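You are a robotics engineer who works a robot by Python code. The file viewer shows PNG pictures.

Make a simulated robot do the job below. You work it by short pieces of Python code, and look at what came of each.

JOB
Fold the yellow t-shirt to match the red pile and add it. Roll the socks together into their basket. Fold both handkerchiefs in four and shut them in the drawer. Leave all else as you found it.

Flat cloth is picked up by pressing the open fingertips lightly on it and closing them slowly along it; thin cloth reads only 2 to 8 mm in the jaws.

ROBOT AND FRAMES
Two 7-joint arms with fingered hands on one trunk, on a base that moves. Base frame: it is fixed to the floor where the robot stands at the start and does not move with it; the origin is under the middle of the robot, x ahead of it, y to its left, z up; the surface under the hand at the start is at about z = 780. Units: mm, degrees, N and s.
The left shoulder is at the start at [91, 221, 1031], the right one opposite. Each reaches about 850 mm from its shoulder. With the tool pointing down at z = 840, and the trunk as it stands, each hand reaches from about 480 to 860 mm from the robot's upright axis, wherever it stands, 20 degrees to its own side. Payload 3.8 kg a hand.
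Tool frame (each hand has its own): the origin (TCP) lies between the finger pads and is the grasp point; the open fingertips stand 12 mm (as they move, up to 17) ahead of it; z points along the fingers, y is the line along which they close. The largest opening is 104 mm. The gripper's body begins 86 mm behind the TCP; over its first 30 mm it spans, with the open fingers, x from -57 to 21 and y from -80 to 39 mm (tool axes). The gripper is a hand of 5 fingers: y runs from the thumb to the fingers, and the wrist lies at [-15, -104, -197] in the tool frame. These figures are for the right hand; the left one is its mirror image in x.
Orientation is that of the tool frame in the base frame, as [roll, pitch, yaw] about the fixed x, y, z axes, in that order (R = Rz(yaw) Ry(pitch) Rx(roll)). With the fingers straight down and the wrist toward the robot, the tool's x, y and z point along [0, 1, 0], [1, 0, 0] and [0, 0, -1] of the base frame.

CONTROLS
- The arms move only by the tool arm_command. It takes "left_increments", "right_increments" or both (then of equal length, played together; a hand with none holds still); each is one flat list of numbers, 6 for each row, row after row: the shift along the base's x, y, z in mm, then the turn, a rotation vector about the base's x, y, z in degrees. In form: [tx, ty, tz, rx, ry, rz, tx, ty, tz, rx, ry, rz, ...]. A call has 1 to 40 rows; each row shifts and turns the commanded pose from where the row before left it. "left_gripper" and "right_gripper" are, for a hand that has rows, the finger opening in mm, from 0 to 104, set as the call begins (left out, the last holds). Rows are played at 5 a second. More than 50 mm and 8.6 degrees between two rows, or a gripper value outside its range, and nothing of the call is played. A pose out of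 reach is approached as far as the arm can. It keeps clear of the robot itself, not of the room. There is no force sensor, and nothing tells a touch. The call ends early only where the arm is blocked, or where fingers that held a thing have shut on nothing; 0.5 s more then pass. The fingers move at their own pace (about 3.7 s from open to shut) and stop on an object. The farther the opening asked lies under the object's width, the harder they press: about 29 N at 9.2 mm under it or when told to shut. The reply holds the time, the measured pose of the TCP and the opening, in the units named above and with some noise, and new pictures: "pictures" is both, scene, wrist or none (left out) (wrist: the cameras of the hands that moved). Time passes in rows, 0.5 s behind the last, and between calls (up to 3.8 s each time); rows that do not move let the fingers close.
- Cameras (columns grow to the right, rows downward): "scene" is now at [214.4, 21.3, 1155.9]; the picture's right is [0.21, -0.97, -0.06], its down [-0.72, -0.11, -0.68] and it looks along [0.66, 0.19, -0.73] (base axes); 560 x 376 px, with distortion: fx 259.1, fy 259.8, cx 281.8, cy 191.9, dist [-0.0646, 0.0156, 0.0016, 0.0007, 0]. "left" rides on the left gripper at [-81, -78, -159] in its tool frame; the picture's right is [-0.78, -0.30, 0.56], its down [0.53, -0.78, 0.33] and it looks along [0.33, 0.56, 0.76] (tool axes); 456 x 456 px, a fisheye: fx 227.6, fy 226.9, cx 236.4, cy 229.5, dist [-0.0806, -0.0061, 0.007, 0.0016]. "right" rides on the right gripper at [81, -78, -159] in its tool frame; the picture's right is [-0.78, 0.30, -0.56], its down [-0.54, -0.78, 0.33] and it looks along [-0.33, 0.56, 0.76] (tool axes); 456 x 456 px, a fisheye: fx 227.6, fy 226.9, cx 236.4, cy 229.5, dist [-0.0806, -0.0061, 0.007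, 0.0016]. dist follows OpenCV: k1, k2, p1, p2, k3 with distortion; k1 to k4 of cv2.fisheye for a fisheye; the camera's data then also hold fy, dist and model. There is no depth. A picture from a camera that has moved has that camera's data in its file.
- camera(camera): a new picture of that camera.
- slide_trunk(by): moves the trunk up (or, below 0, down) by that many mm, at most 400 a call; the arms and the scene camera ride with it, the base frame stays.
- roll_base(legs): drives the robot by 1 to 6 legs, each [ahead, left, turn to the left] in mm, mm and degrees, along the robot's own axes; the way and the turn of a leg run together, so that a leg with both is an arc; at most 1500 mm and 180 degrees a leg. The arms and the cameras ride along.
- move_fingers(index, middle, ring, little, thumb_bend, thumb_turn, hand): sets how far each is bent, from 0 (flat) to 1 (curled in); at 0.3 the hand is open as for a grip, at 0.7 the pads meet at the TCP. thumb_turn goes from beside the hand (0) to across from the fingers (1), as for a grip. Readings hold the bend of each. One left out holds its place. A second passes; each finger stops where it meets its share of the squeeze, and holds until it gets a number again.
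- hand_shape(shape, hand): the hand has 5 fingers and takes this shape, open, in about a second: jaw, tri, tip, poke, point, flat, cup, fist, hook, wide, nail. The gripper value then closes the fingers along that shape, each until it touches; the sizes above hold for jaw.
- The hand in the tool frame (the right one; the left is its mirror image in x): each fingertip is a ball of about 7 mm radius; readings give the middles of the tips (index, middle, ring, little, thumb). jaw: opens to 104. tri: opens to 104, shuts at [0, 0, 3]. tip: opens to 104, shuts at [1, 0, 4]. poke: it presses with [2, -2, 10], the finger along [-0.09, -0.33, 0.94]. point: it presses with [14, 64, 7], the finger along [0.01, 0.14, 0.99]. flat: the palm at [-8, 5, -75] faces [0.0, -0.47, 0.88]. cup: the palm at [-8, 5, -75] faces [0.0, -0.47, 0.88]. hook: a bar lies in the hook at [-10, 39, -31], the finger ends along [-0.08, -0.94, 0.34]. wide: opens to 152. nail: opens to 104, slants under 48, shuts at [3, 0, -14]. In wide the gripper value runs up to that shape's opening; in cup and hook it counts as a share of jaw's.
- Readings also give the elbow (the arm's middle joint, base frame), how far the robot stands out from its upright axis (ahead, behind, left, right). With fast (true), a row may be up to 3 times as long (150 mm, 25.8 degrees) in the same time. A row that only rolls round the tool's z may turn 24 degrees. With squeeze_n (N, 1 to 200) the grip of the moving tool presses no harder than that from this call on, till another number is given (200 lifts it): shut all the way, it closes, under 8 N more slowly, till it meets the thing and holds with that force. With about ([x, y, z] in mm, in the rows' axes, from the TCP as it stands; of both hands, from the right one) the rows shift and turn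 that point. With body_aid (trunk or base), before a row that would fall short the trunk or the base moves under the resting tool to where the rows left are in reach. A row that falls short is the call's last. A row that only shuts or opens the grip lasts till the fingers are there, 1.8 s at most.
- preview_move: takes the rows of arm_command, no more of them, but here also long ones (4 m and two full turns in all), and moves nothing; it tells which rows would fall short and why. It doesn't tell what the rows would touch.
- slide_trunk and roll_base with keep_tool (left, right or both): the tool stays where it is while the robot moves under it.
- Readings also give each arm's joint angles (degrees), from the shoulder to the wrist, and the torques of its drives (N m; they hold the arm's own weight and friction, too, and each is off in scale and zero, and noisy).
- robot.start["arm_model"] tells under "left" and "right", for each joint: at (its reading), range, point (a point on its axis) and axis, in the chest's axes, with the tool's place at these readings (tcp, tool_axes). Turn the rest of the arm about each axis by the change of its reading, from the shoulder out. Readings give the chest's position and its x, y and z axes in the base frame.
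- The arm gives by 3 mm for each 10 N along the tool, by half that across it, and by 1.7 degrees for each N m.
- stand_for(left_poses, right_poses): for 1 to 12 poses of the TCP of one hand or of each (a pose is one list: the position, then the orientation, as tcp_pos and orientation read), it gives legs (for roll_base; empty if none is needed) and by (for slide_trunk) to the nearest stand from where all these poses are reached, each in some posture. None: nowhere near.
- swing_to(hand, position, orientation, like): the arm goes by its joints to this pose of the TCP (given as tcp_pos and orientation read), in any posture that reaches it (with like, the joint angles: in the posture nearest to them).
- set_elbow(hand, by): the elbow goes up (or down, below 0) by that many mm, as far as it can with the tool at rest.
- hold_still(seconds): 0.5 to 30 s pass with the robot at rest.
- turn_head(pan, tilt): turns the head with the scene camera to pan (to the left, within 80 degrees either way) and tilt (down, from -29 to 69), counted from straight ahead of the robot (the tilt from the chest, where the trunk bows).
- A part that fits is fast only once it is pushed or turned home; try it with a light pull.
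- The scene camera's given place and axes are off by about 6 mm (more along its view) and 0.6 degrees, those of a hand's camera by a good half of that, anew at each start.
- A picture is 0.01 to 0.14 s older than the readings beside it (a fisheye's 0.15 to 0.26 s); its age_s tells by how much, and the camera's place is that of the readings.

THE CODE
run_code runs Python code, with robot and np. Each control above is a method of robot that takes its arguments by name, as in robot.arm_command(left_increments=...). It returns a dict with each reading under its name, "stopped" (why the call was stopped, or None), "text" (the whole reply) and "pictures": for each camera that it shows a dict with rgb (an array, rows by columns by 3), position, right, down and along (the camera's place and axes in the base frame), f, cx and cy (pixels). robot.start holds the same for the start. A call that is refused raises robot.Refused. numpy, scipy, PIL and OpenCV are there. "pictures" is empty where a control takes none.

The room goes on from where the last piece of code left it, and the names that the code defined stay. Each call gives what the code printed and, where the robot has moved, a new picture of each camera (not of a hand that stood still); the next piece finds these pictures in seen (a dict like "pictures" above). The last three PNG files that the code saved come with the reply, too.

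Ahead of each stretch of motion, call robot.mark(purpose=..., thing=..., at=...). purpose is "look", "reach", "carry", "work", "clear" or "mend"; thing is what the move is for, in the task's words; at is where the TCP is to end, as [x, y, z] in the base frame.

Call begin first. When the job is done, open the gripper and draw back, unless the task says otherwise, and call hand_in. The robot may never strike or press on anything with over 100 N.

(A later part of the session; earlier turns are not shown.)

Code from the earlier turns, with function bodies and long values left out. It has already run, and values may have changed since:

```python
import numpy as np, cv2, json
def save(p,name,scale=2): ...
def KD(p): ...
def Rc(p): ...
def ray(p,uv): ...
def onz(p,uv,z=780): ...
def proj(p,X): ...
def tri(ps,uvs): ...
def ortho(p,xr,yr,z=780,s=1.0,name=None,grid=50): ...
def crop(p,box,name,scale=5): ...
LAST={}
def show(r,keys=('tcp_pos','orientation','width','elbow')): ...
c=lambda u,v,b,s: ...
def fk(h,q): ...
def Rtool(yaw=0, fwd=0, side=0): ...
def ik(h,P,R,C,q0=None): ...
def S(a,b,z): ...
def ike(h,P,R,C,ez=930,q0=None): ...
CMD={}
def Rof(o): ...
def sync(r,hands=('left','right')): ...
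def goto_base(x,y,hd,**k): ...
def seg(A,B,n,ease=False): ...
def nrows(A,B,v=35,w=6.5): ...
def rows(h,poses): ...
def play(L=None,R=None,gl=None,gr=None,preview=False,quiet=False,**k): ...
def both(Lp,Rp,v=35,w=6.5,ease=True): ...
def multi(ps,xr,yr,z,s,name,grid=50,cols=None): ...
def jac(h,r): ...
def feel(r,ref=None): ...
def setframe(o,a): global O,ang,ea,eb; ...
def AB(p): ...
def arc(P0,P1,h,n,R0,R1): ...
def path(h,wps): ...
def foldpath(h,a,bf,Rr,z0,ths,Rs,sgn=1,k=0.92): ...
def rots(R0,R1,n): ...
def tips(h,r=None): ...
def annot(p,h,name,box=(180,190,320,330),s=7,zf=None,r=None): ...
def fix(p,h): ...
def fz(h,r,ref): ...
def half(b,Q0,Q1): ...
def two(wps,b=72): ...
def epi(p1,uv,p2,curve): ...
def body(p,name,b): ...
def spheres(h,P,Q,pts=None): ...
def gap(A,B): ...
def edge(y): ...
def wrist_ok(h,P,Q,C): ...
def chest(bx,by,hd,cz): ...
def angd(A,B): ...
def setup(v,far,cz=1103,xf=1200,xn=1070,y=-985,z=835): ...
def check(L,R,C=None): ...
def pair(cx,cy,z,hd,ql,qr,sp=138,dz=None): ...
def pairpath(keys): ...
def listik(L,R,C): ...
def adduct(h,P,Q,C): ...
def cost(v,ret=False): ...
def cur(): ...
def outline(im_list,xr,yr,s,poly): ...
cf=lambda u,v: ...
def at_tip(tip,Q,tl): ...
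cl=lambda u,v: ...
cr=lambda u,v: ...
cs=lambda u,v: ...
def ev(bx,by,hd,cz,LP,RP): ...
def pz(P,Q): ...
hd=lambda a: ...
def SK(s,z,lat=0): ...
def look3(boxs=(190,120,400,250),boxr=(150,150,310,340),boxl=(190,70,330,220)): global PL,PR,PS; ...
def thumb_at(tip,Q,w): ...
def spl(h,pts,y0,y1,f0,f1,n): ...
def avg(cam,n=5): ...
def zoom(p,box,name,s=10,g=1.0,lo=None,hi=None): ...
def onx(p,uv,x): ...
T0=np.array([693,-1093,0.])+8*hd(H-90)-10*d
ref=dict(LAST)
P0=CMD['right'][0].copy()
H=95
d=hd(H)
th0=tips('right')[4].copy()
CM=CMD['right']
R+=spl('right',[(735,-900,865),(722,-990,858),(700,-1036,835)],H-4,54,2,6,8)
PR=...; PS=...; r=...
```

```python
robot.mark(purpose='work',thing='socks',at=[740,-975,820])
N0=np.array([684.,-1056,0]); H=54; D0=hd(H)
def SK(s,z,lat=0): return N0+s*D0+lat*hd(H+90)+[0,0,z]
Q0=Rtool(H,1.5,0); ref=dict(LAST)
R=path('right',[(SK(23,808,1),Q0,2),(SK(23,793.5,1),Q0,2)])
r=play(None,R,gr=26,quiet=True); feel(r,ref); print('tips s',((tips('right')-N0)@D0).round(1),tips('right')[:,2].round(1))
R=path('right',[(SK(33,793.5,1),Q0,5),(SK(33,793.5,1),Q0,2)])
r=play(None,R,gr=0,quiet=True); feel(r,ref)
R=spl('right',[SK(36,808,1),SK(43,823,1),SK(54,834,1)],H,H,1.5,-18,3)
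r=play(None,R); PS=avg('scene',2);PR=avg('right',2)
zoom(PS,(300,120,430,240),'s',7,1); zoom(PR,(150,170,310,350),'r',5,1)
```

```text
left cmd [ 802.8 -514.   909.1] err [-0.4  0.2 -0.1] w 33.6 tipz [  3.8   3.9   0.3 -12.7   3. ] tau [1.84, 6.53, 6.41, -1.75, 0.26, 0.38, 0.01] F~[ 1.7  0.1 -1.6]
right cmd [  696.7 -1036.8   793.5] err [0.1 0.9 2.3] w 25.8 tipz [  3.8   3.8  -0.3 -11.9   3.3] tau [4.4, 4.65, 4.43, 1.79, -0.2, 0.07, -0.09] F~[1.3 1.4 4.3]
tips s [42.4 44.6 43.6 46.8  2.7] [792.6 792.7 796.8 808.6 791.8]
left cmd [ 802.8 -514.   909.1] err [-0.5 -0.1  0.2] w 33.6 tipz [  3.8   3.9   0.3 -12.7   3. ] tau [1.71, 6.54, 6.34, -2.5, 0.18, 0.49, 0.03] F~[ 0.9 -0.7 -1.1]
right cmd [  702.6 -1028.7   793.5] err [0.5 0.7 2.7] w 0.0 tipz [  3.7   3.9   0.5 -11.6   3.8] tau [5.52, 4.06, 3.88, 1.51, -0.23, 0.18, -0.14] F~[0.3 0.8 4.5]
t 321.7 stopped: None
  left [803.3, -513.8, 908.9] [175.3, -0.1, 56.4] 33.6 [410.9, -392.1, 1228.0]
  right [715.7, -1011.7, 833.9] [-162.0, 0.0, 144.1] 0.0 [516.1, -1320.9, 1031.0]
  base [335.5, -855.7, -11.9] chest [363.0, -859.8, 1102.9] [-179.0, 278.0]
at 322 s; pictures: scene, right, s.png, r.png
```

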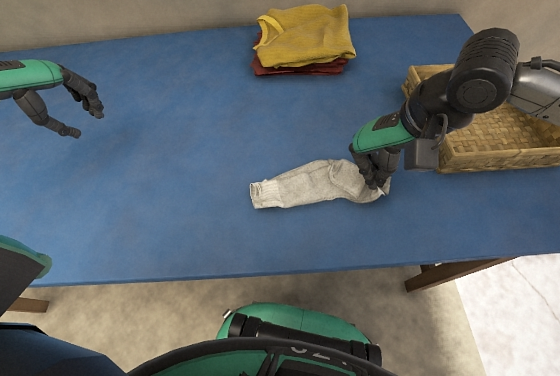

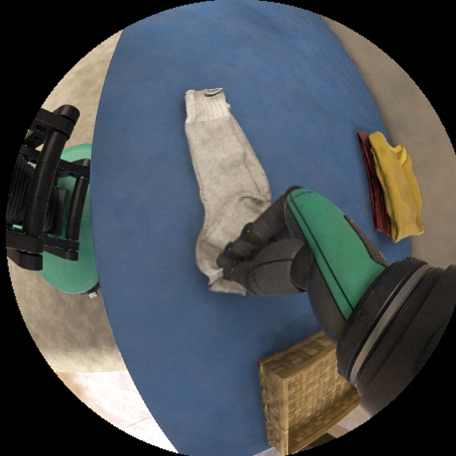

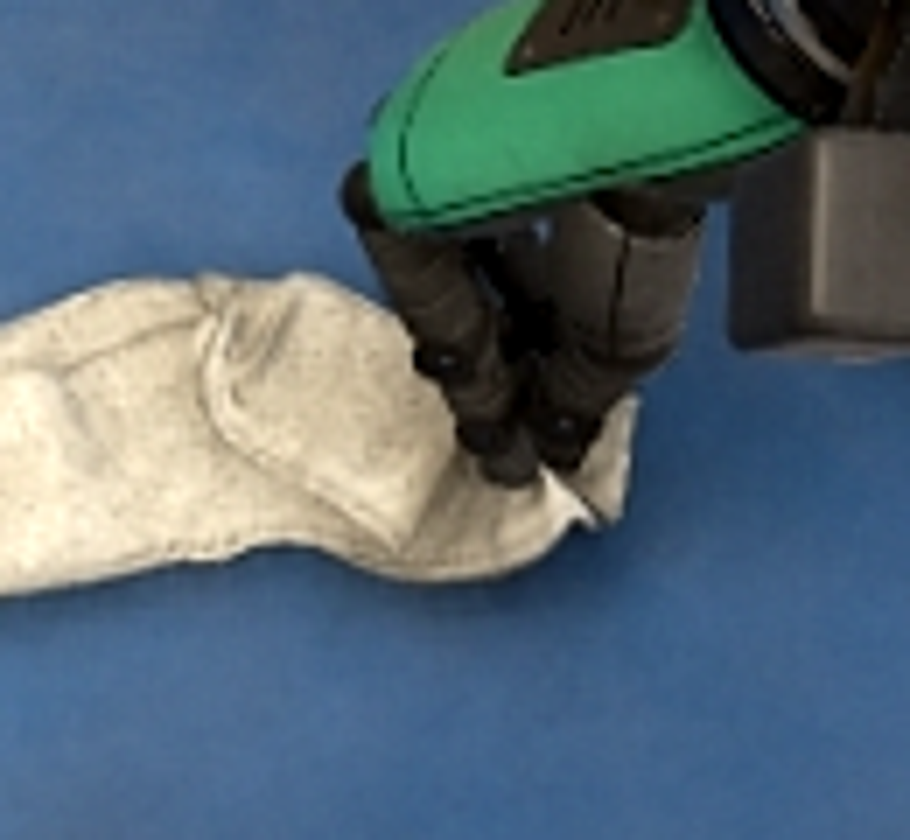

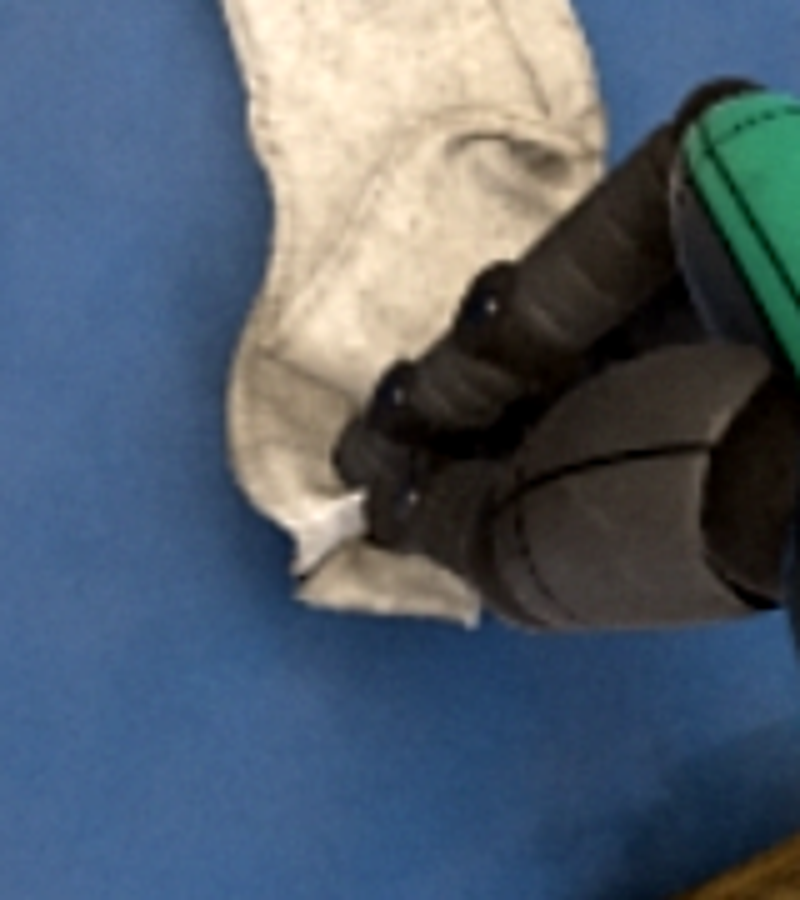

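```python
R=spl('right',[SK(72,842,1),SK(92,840,1),SK(108,831,1),SK(115,823,1)],H,H+4,-18,-44,5)
r=play(None,R,quiet=True)
th0=tips('right')[4].copy(); print(th0); d=hd(H+4); Hh=H+4
R=[]
for i,f in enumerate([-42,-37,-30,-23,-16,-9,-2]):
    w=min(38,max(0,(i+1)*5.6)); Q=Rtool(Hh,f,0); R.append((thumb_at(th0+2.2*(i+1)*d+[0,0,-1.9*(i+1)],Q,w),Q))
R+= [(thumb_at(th0+18*d+[0,0,4],Rtool(Hh,4,0),38),Rtool(Hh,4,0)),(thumb_at(th0-5*d+[0,0,24],Rtool(Hh,10,0),38),Rtool(Hh,10,0))]
print([ (round((p+Q@[6,min(38,(i+1)*5.6)/2+7,4])[2])) for i,(p,Q) in enumerate(R)])
r=play(None,R,gr=38); PS=avg('scene',2);PR=avg('right',2)
zoom(PS,(240,120,430,240),'s',6,1); zoom(PR,(130,130,310,370),'r',4,1); multi([PR,PS],(660,840),(-1060,-780),800,2.8,'m',grid=20)
```

```text
[ 750.89365919 -965.59749623  821.79593242]
[806, 802, 800, 799, 800, 802, 806, 828, 854]
t 326.1 stopped: None
  left [803.4, -513.3, 908.6] [175.2, -0.1, 56.4] 33.6 [410.9, -392.1, 1228.0]
  right [762.2, -947.6, 853.1] [170.1, 0.1, 148.3] 38.6 [494.2, -1326.0, 1005.3]
  base [335.5, -855.7, -11.9] chest [363.0, -859.6, 1103.2] [-179.0, 278.0]
at 326 s; pictures: scene, right, s.png, r.png, m.png
```

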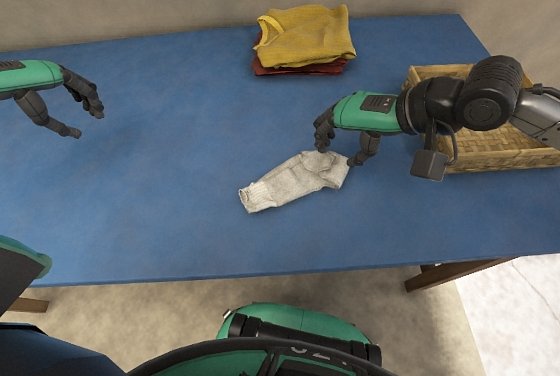

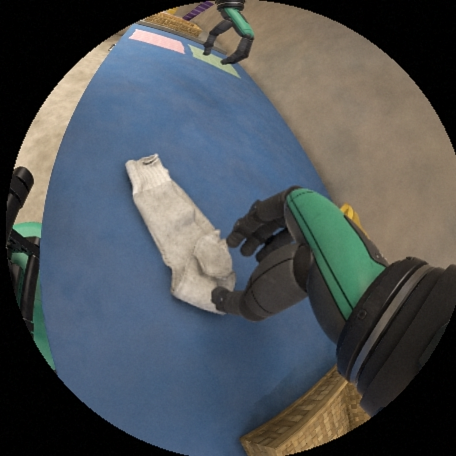

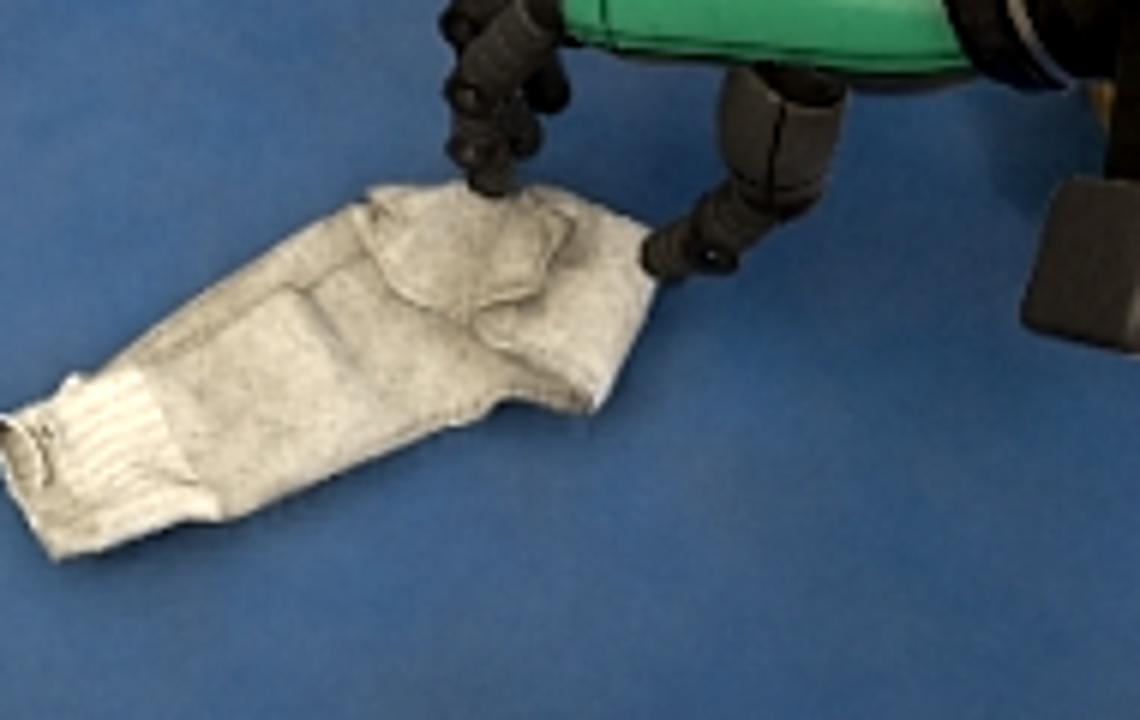

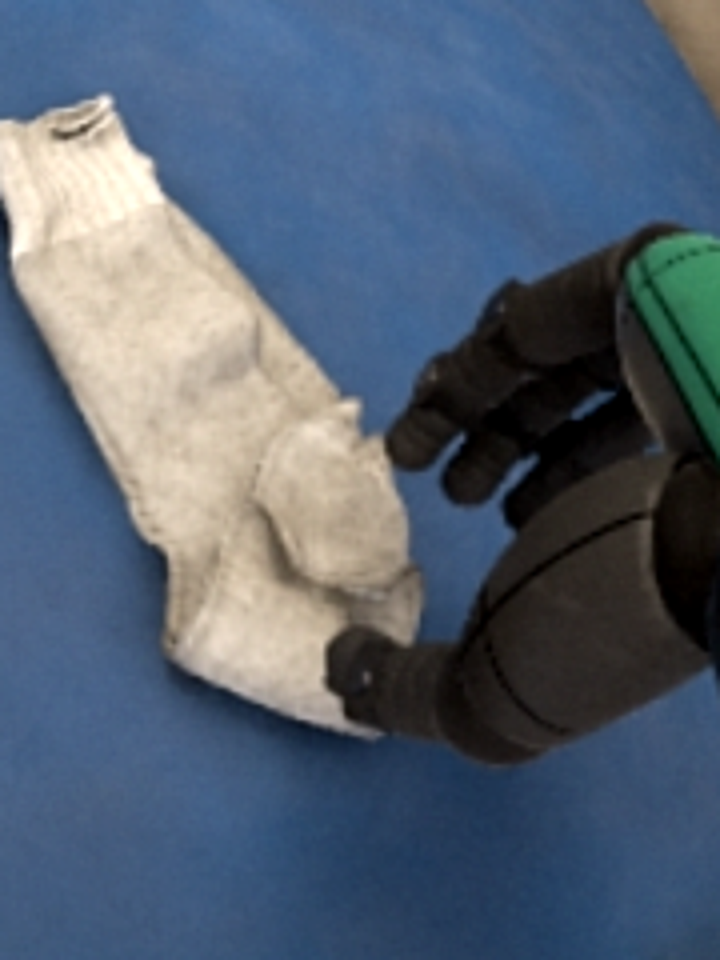

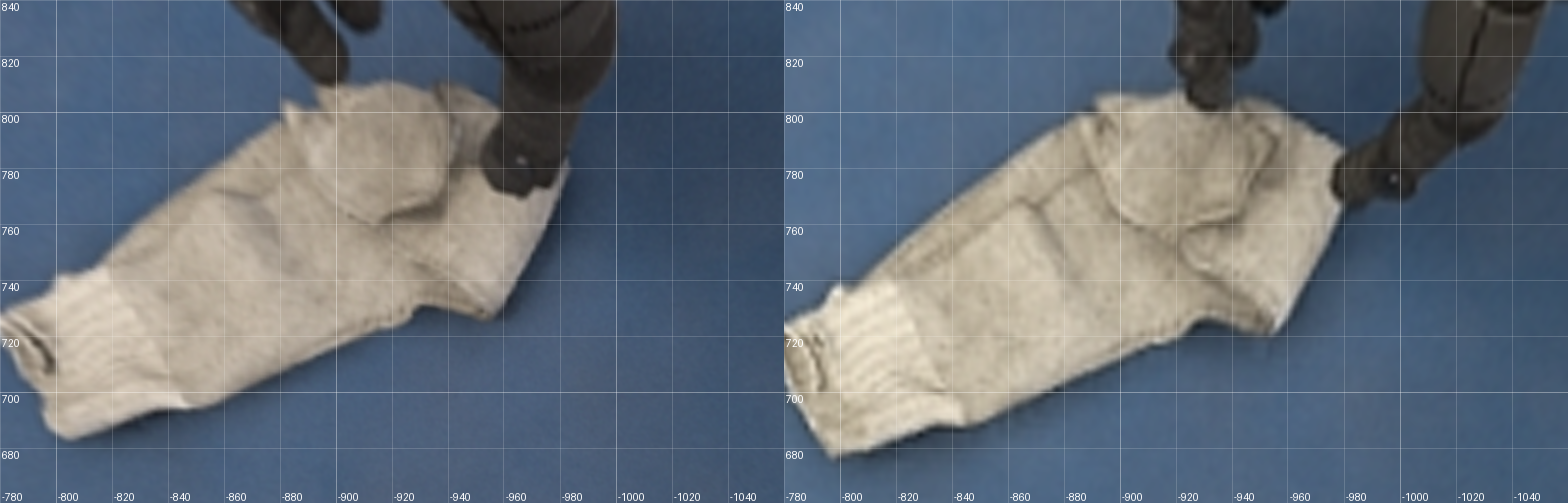

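```python
PS=avg('scene',6);PR=avg('right',6);PL=avg('left',6)
zoom(PS,(290,140,360,200),'s',14,1.6); zoom(PR,(160,215,245,325),'r',9,1.6); zoom(PL,(370,80,435,165),'l',11,1.3)
```

```text
at 326 s; pictures: s.png, r.png, l.png
```

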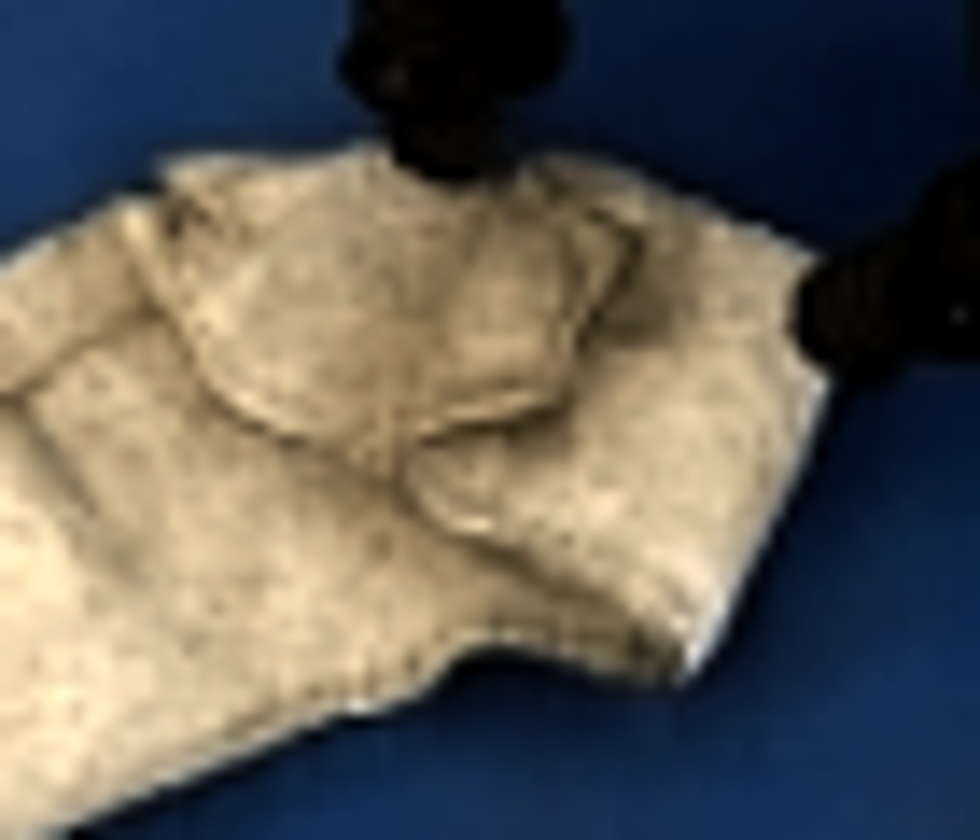

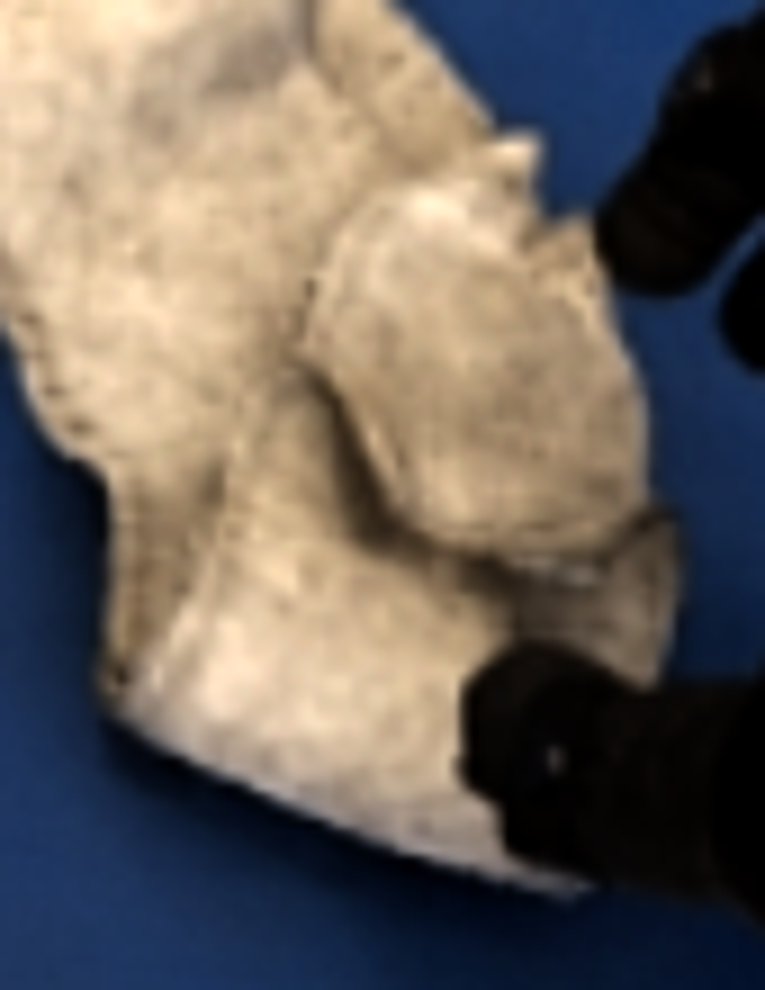

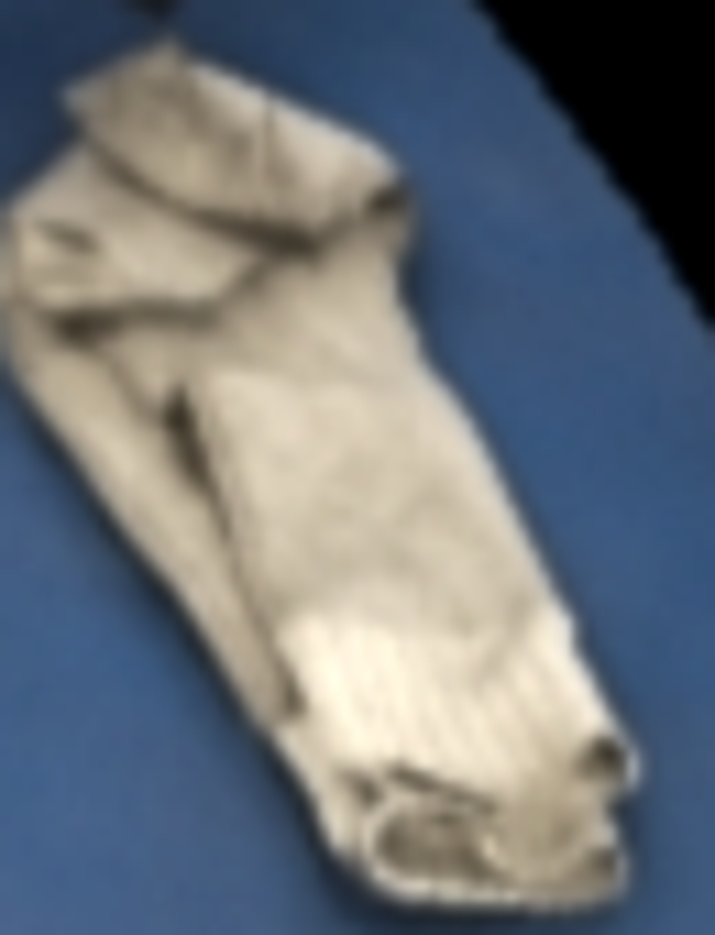

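```python
def rollgrip(T0,H,W=50,f0=24,via=None,zt=793):
    d=hd(H); Qg=Rtool(H,f0,0); Qm=Rtool(H,f0-7,0)
    wp=[(thumb_at(T0-6*d+[0,0,835],Qm,W),Qm,via or 2),(thumb_at(T0-7*d+[0,0,808],Qg,W),Qg,1),(thumb_at(T0-2*d+[0,0,zt+.5],Qg,W),Qg,2)]
    R=path('right',wp); r=play(None,R,gr=W,quiet=True); print(tips('right').round()); return r
def rollclose(T0,H,W=50,f0=24,adv=4.2,zt=793):
    d=hd(H); R=[]; ref=dict(LAST)
    for i in range(10):
        w=max(0,W-5.6*(i+1)); Q=Rtool(H,f0+min(i,5),0); R.append((thumb_at(T0+(-2+adv*min(i+1,9))*d+[0,0,zt+max(0,i-4)*1.0],Q,w),Q))
    R.append(R[-1]); r=play(None,R,gr=0,quiet=True); feel(r,ref); print(tips('right').round()); return CMD['right'][0].copy()
H=70; T0=np.array([750,-966,0.])-12*hd(H)
rollgrip(T0,H,W=54,via=3); PS=avg('scene',2);PR=avg('right',2)
zoom(PS,(260,120,400,220),'s',7,1); zoom(PR,(150,170,310,340),'r',5,1)
```

```text
[[ 762. -917.  820.]
 [ 777. -923.  821.]
 [ 792. -931.  824.]
 [ 807. -938.  836.]
 [ 746. -979.  793.]]
at 328 s; pictures: scene, right, s.png, r.png
```

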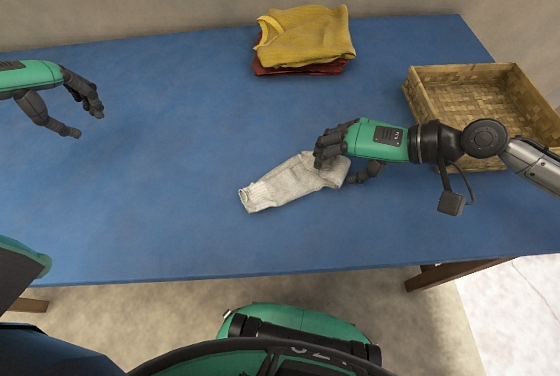

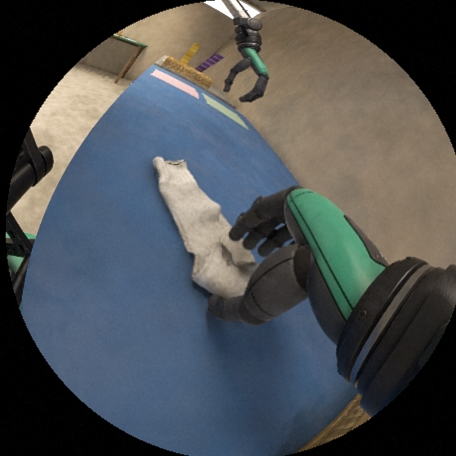

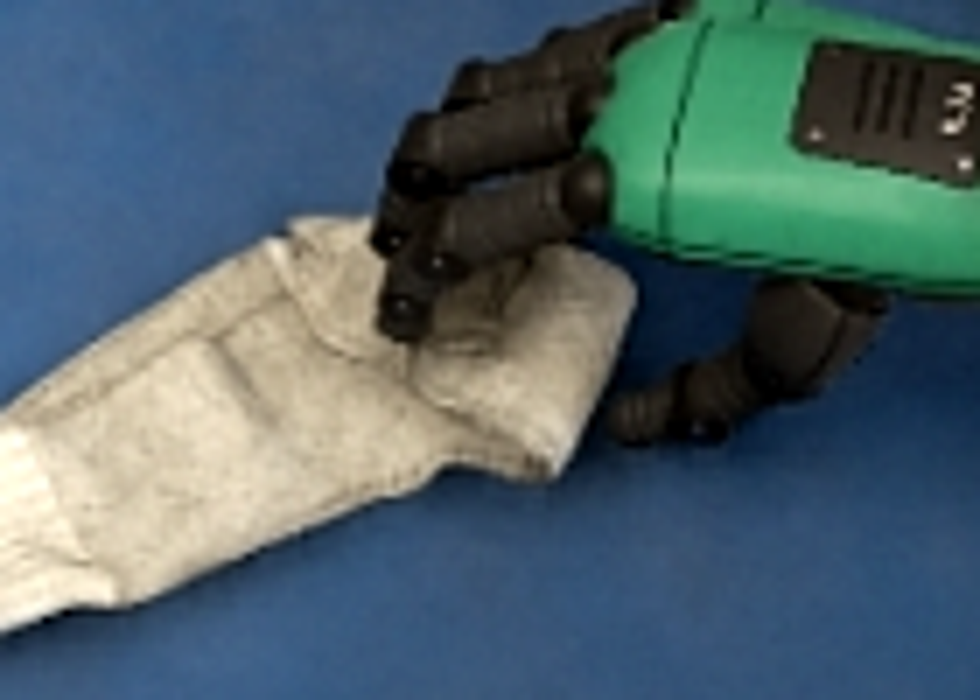

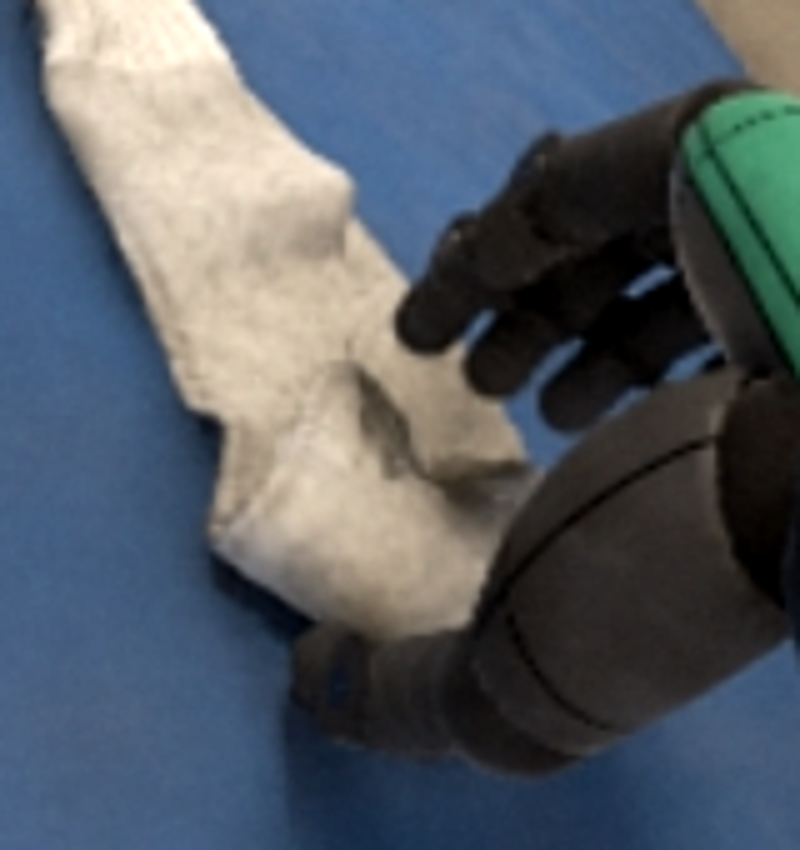

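```python
P0=rollclose(T0,H,W=54,adv=4.3)
R=spl('right',[P0+[1,3,13],P0+[2,11,27],P0+[1,25,37],P0+[-3,41,39],P0+[-8,56,33],P0+[-12,66,23]],H,104,29,-44,11)
r=play(None,R,preview=True)
if 'every row' in r['text']:
    r=play(None,R); PS=avg('scene',2);PR=avg('right',2)
    zoom(PS,(220,120,370,230),'s',7,1); zoom(PR,(150,150,320,340),'r',5,1)
```

```text
left cmd [ 802.8 -514.   909.1] err [ 0.1  0.3 -0.1] w 33.6 tipz [  3.8   3.9   0.3 -12.7   3. ] tau [1.66, 5.92, 6.44, -2.34, 0.19, 0.46, 0.01] F~[-0.2  0.  -0.1]
right cmd [ 760.2 -938.   804.3] err [ 0.6 -0.2  0.4] w 0.0 tipz [  5.2   4.6   1.3 -11.9   4.2] tau [8.54, 3.87, 5.69, 3.77, 0.23, 0.48, -0.1] F~[0.4 0.3 1.4]
[[ 757. -930.  802.]
 [ 776. -938.  803.]
 [ 786. -947.  804.]
 [ 799. -956.  816.]
 [ 758. -945.  796.]]
every row is in reach
right fingertips at the last pose, as now bent (base frame): [[742.0, -873.0, 820.0], [760.0, -870.0, 821.0], [775.0, -866.0, 826.0], [788.0, -852.0, 834.0], [750.0, -882.0, 831.0]]
t 333.7 stopped: None
  left [803.1, -513.4, 909.0] [175.2, -0.1, 56.4] 33.6 [410.9, -392.1, 1228.0]
  right [749.1, -872.2, 827.6] [-136.0, -0.1, -165.8] 0.0 [644.0, -1120.0, 1069.1]
  base [335.5, -855.6, -11.9] chest [362.1, -859.6, 1104.1] [-179.0, 278.0]
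at 334 s; pictures: scene, right, s.png, r.png
```

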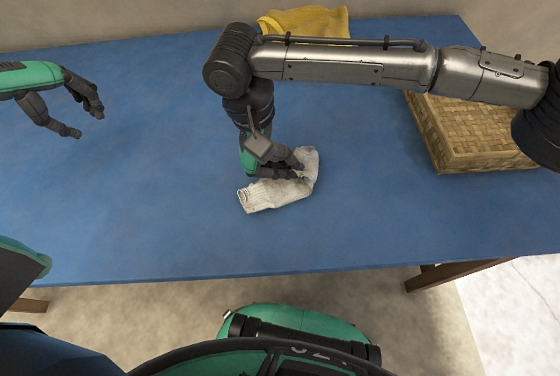

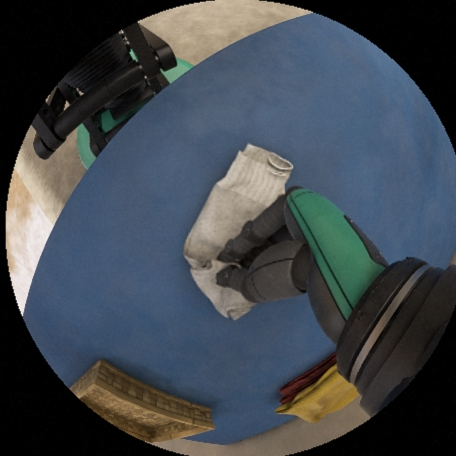

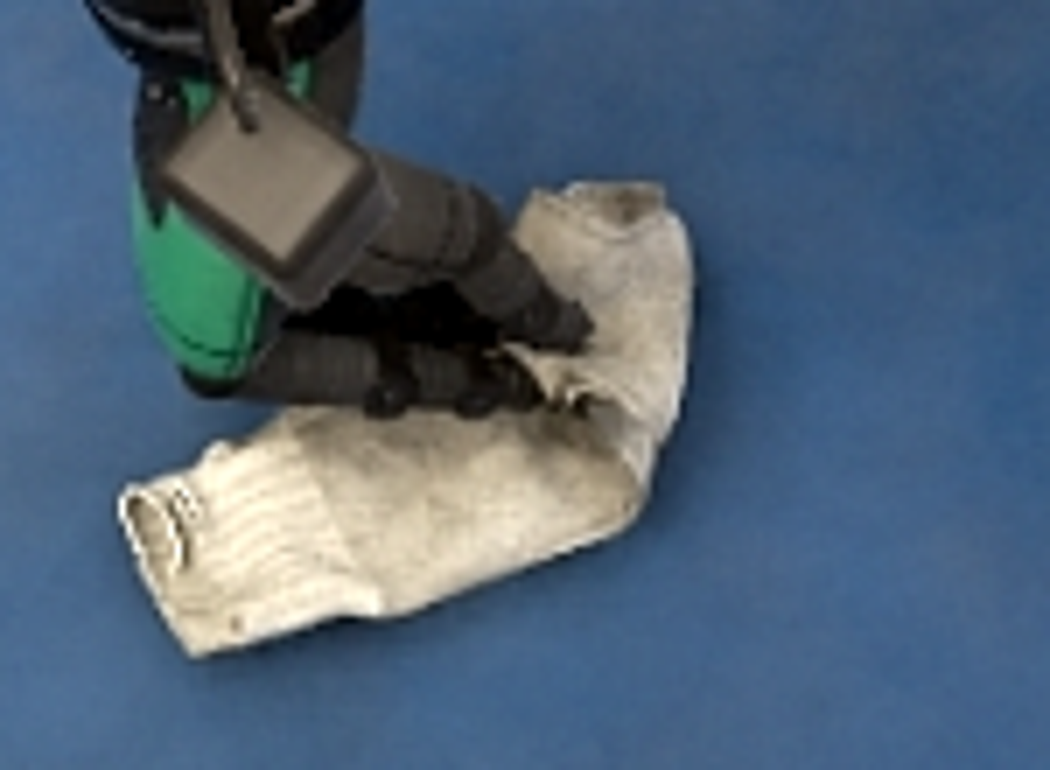

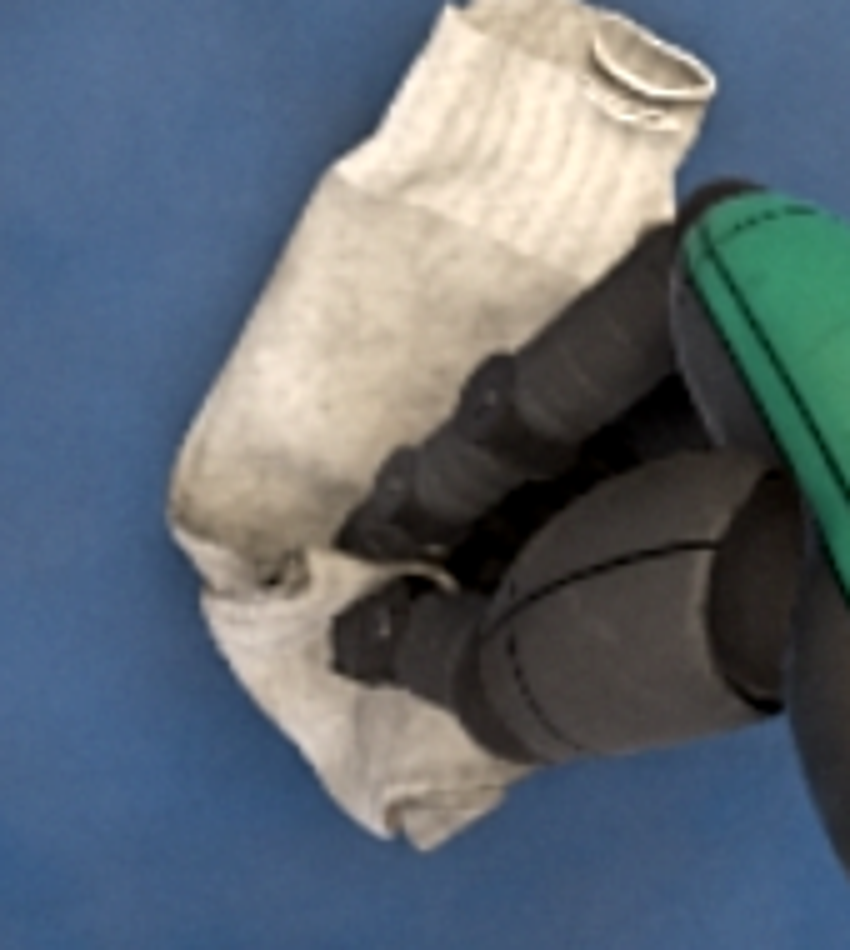

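```python
def rollrelease(Hh,fw=1.6,dn=1.2,W=46):
    d=hd(Hh); th0=tips('right')[4].copy(); R=[]
    for i,f in enumerate([-42,-37,-31,-24,-17,-11,-5,1]):
        w=min(W,max(0,(i+1)*5.6)); Q=Rtool(Hh,f,0); R.append((thumb_at(th0+fw*(i+1)*d+[0,0,-dn*(i+1)],Q,w),Q))
    R+= [(thumb_at(th0+8*fw*d+[0,0,4],Rtool(Hh,6,0),W),Rtool(Hh,6,0)),(thumb_at(th0-6*d+[0,0,22],Rtool(Hh,12,0),W),Rtool(Hh,12,0))]
    print([ (round((p+Q@[6,min(W,(i+1)*5.6)/2+7,4])[2])) for i,(p,Q) in enumerate(R)])
    return play(None,R,gr=W)
r=rollrelease(104); PS=avg('scene',3);PR=avg('right',3);PL=avg('left',3)
zoom(PS,(220,120,370,230),'s',7,1.3); zoom(PR,(130,170,300,380),'r',4,1.3); multi([PR,PS],(660,840),(-980,-760),803,3.2,'m',grid=20)
```

```text
[817, 813, 812, 811, 813, 815, 818, 823, 841, 866]
t 336.2 stopped: None
  left [803.2, -513.5, 908.8] [175.2, -0.1, 56.4] 33.6 [410.9, -392.1, 1228.0]
  right [746.5, -859.5, 863.1] [168.0, 0.0, -165.9] 46.1 [579.1, -1238.2, 986.0]
  base [335.5, -855.7, -11.9] chest [362.6, -859.3, 1103.1] [-179.0, 278.0]
at 336 s; pictures: scene, right, s.png, r.png, m.png
```

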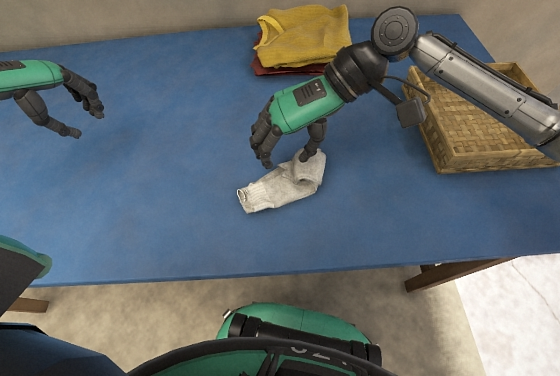

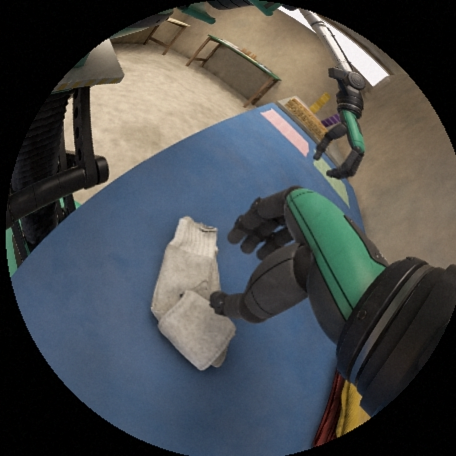

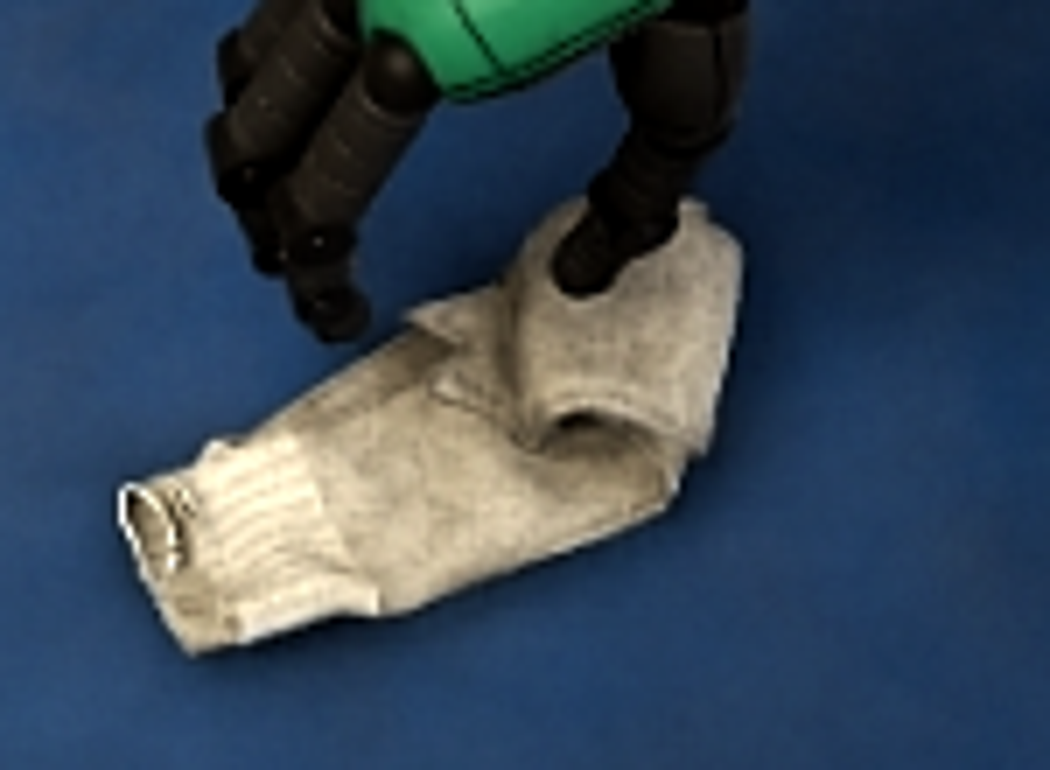

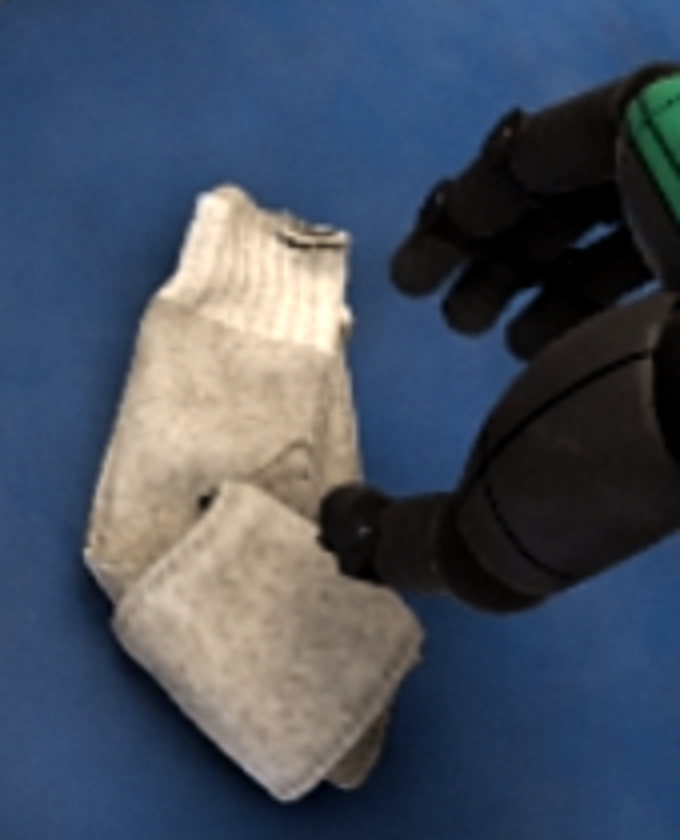

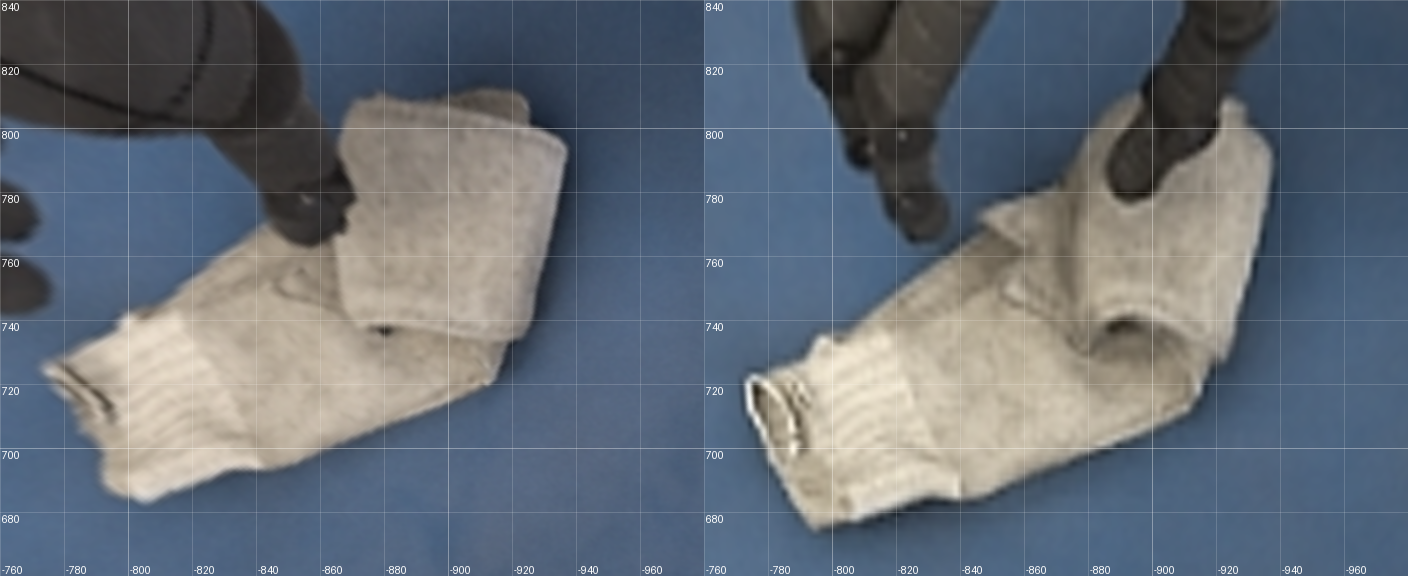

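```python
H=88; T0=np.array([757,-929,0.])-12*hd(H)
rollgrip(T0,H,W=52,f0=25,via=3)
P0=rollclose(T0,H,W=52,f0=25,adv=4.1)
R=spl('right',[P0+[-1,3,13],P0+[-3,11,26],P0+[-9,24,36],P0+[-17,38,38],P0+[-25,51,33],P0+[-31,60,24]],H,116,30,-44,11)
r=play(None,R,preview=True)
if 'every row' in r['text']:
    r=play(None,R); PS=avg('scene',2);PR=avg('right',2)
    zoom(PS,(200,120,350,230),'s',7,1); zoom(PR,(150,150,320,340),'r',5,1)
```

```text
[[ 754. -882.  821.]
 [ 770. -883.  821.]
 [ 787. -885.  824.]
 [ 802. -889.  836.]
 [ 757. -944.  793.]]
left cmd [ 802.8 -514.   909.1] err [ 0.   0.3 -0.1] w 33.6 tipz [  3.8   3.9   0.3 -12.7   3. ] tau [1.65, 5.97, 6.55, -2.25, 0.22, 0.47, 0.02] F~[-0.5  0.5  0.4]
right cmd [ 758.  -901.1  804.3] err [0.5 1.  1. ] w 0.0 tipz [  5.    4.3   1.  -11.3   4.4] tau [9.66, 2.32, 5.29, 3.44, 0.18, 0.27, -0.1] F~[0.5 1.  1.3]
[[ 757. -892.  804.]
 [ 770. -893.  805.]
 [ 786. -899.  805.]
 [ 801. -907.  815.]
 [ 761. -911.  794.]]
every row is in reach
right fingertips at the last pose, as now bent (base frame): [[722.0, -842.0, 821.0], [737.0, -834.0, 820.0], [753.0, -828.0, 827.0], [763.0, -813.0, 836.0], [733.0, -851.0, 834.0]]
t 343.9 stopped: None
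  left [803.0, -513.3, 908.9] [175.2, -0.1, 56.4] 33.6 [410.9, -392.1, 1228.0]
  right [727.9, -840.5, 828.6] [-135.9, -0.2, -154.2] 0.0 [646.9, -1099.1, 1069.2]
  base [335.5, -855.7, -11.9] chest [362.4, -859.3, 1102.7] [-179.0, 278.0]
at 344 s; pictures: scene, right, s.png, r.png
```

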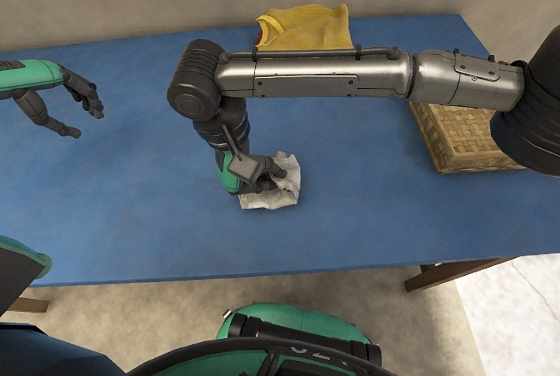

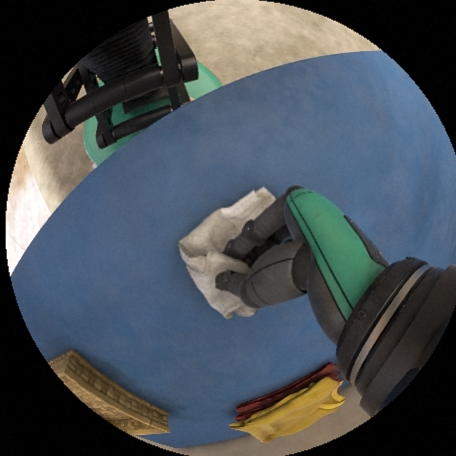

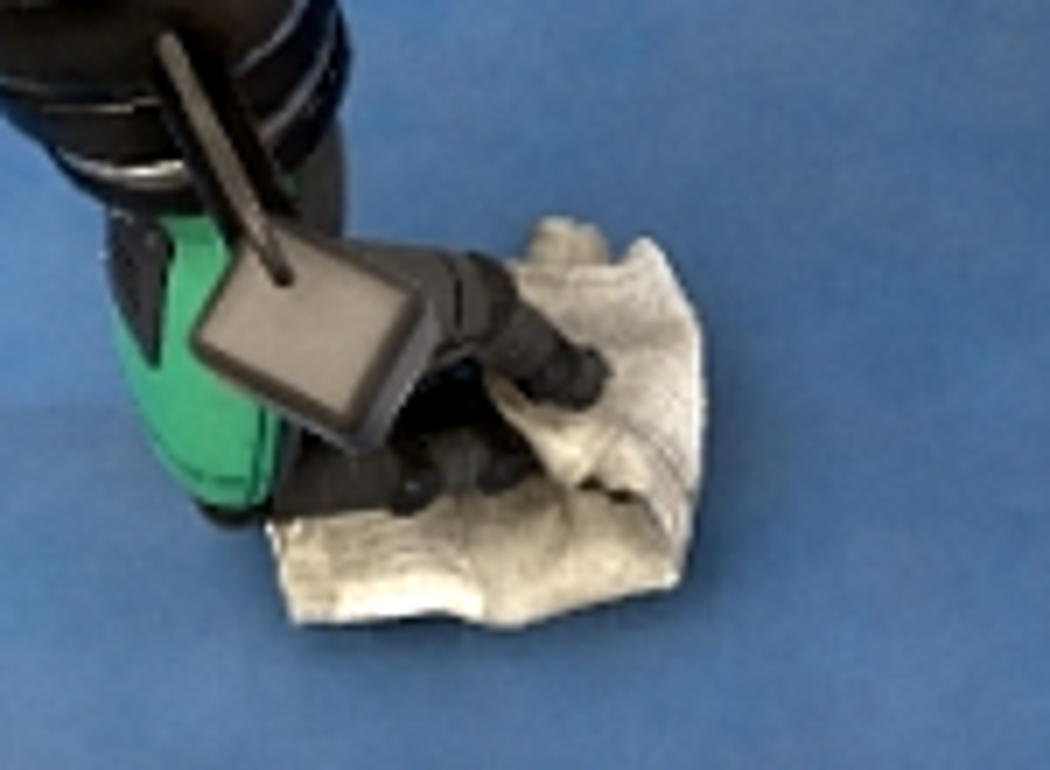

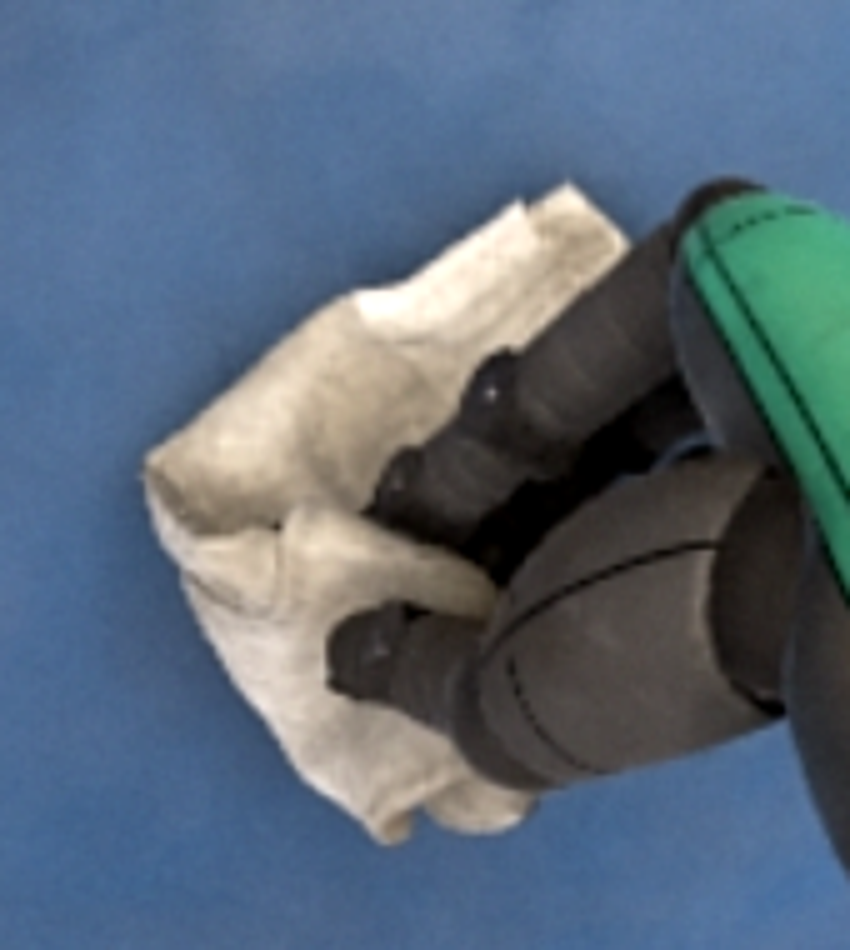

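```python
r=rollrelease(116,fw=1.9,dn=1.5); PS=avg('scene',3);PR=avg('right',3);PL=avg('left',3)
zoom(PS,(200,120,350,230),'s',7,1.3); zoom(PR,(130,190,300,400),'r',4,1.3); multi([PR,PS],(640,820),(-940,-740),806,3.5,'m',grid=20)
```

```text
[819, 815, 813, 813, 814, 816, 819, 823, 844, 868]
t 346.4 stopped: None
  left [803.2, -514.2, 909.2] [175.2, -0.1, 56.4] 33.6 [410.9, -392.2, 1227.0]
  right [722.9, -831.3, 865.4] [168.0, 0.1, -153.8] 46.4 [595.9, -1205.8, 979.1]
  base [335.5, -855.7, -11.9] chest [362.7, -860.5, 1102.7] [-179.0, 278.0]
at 347 s; pictures: scene, right, s.png, r.png, m.png
```

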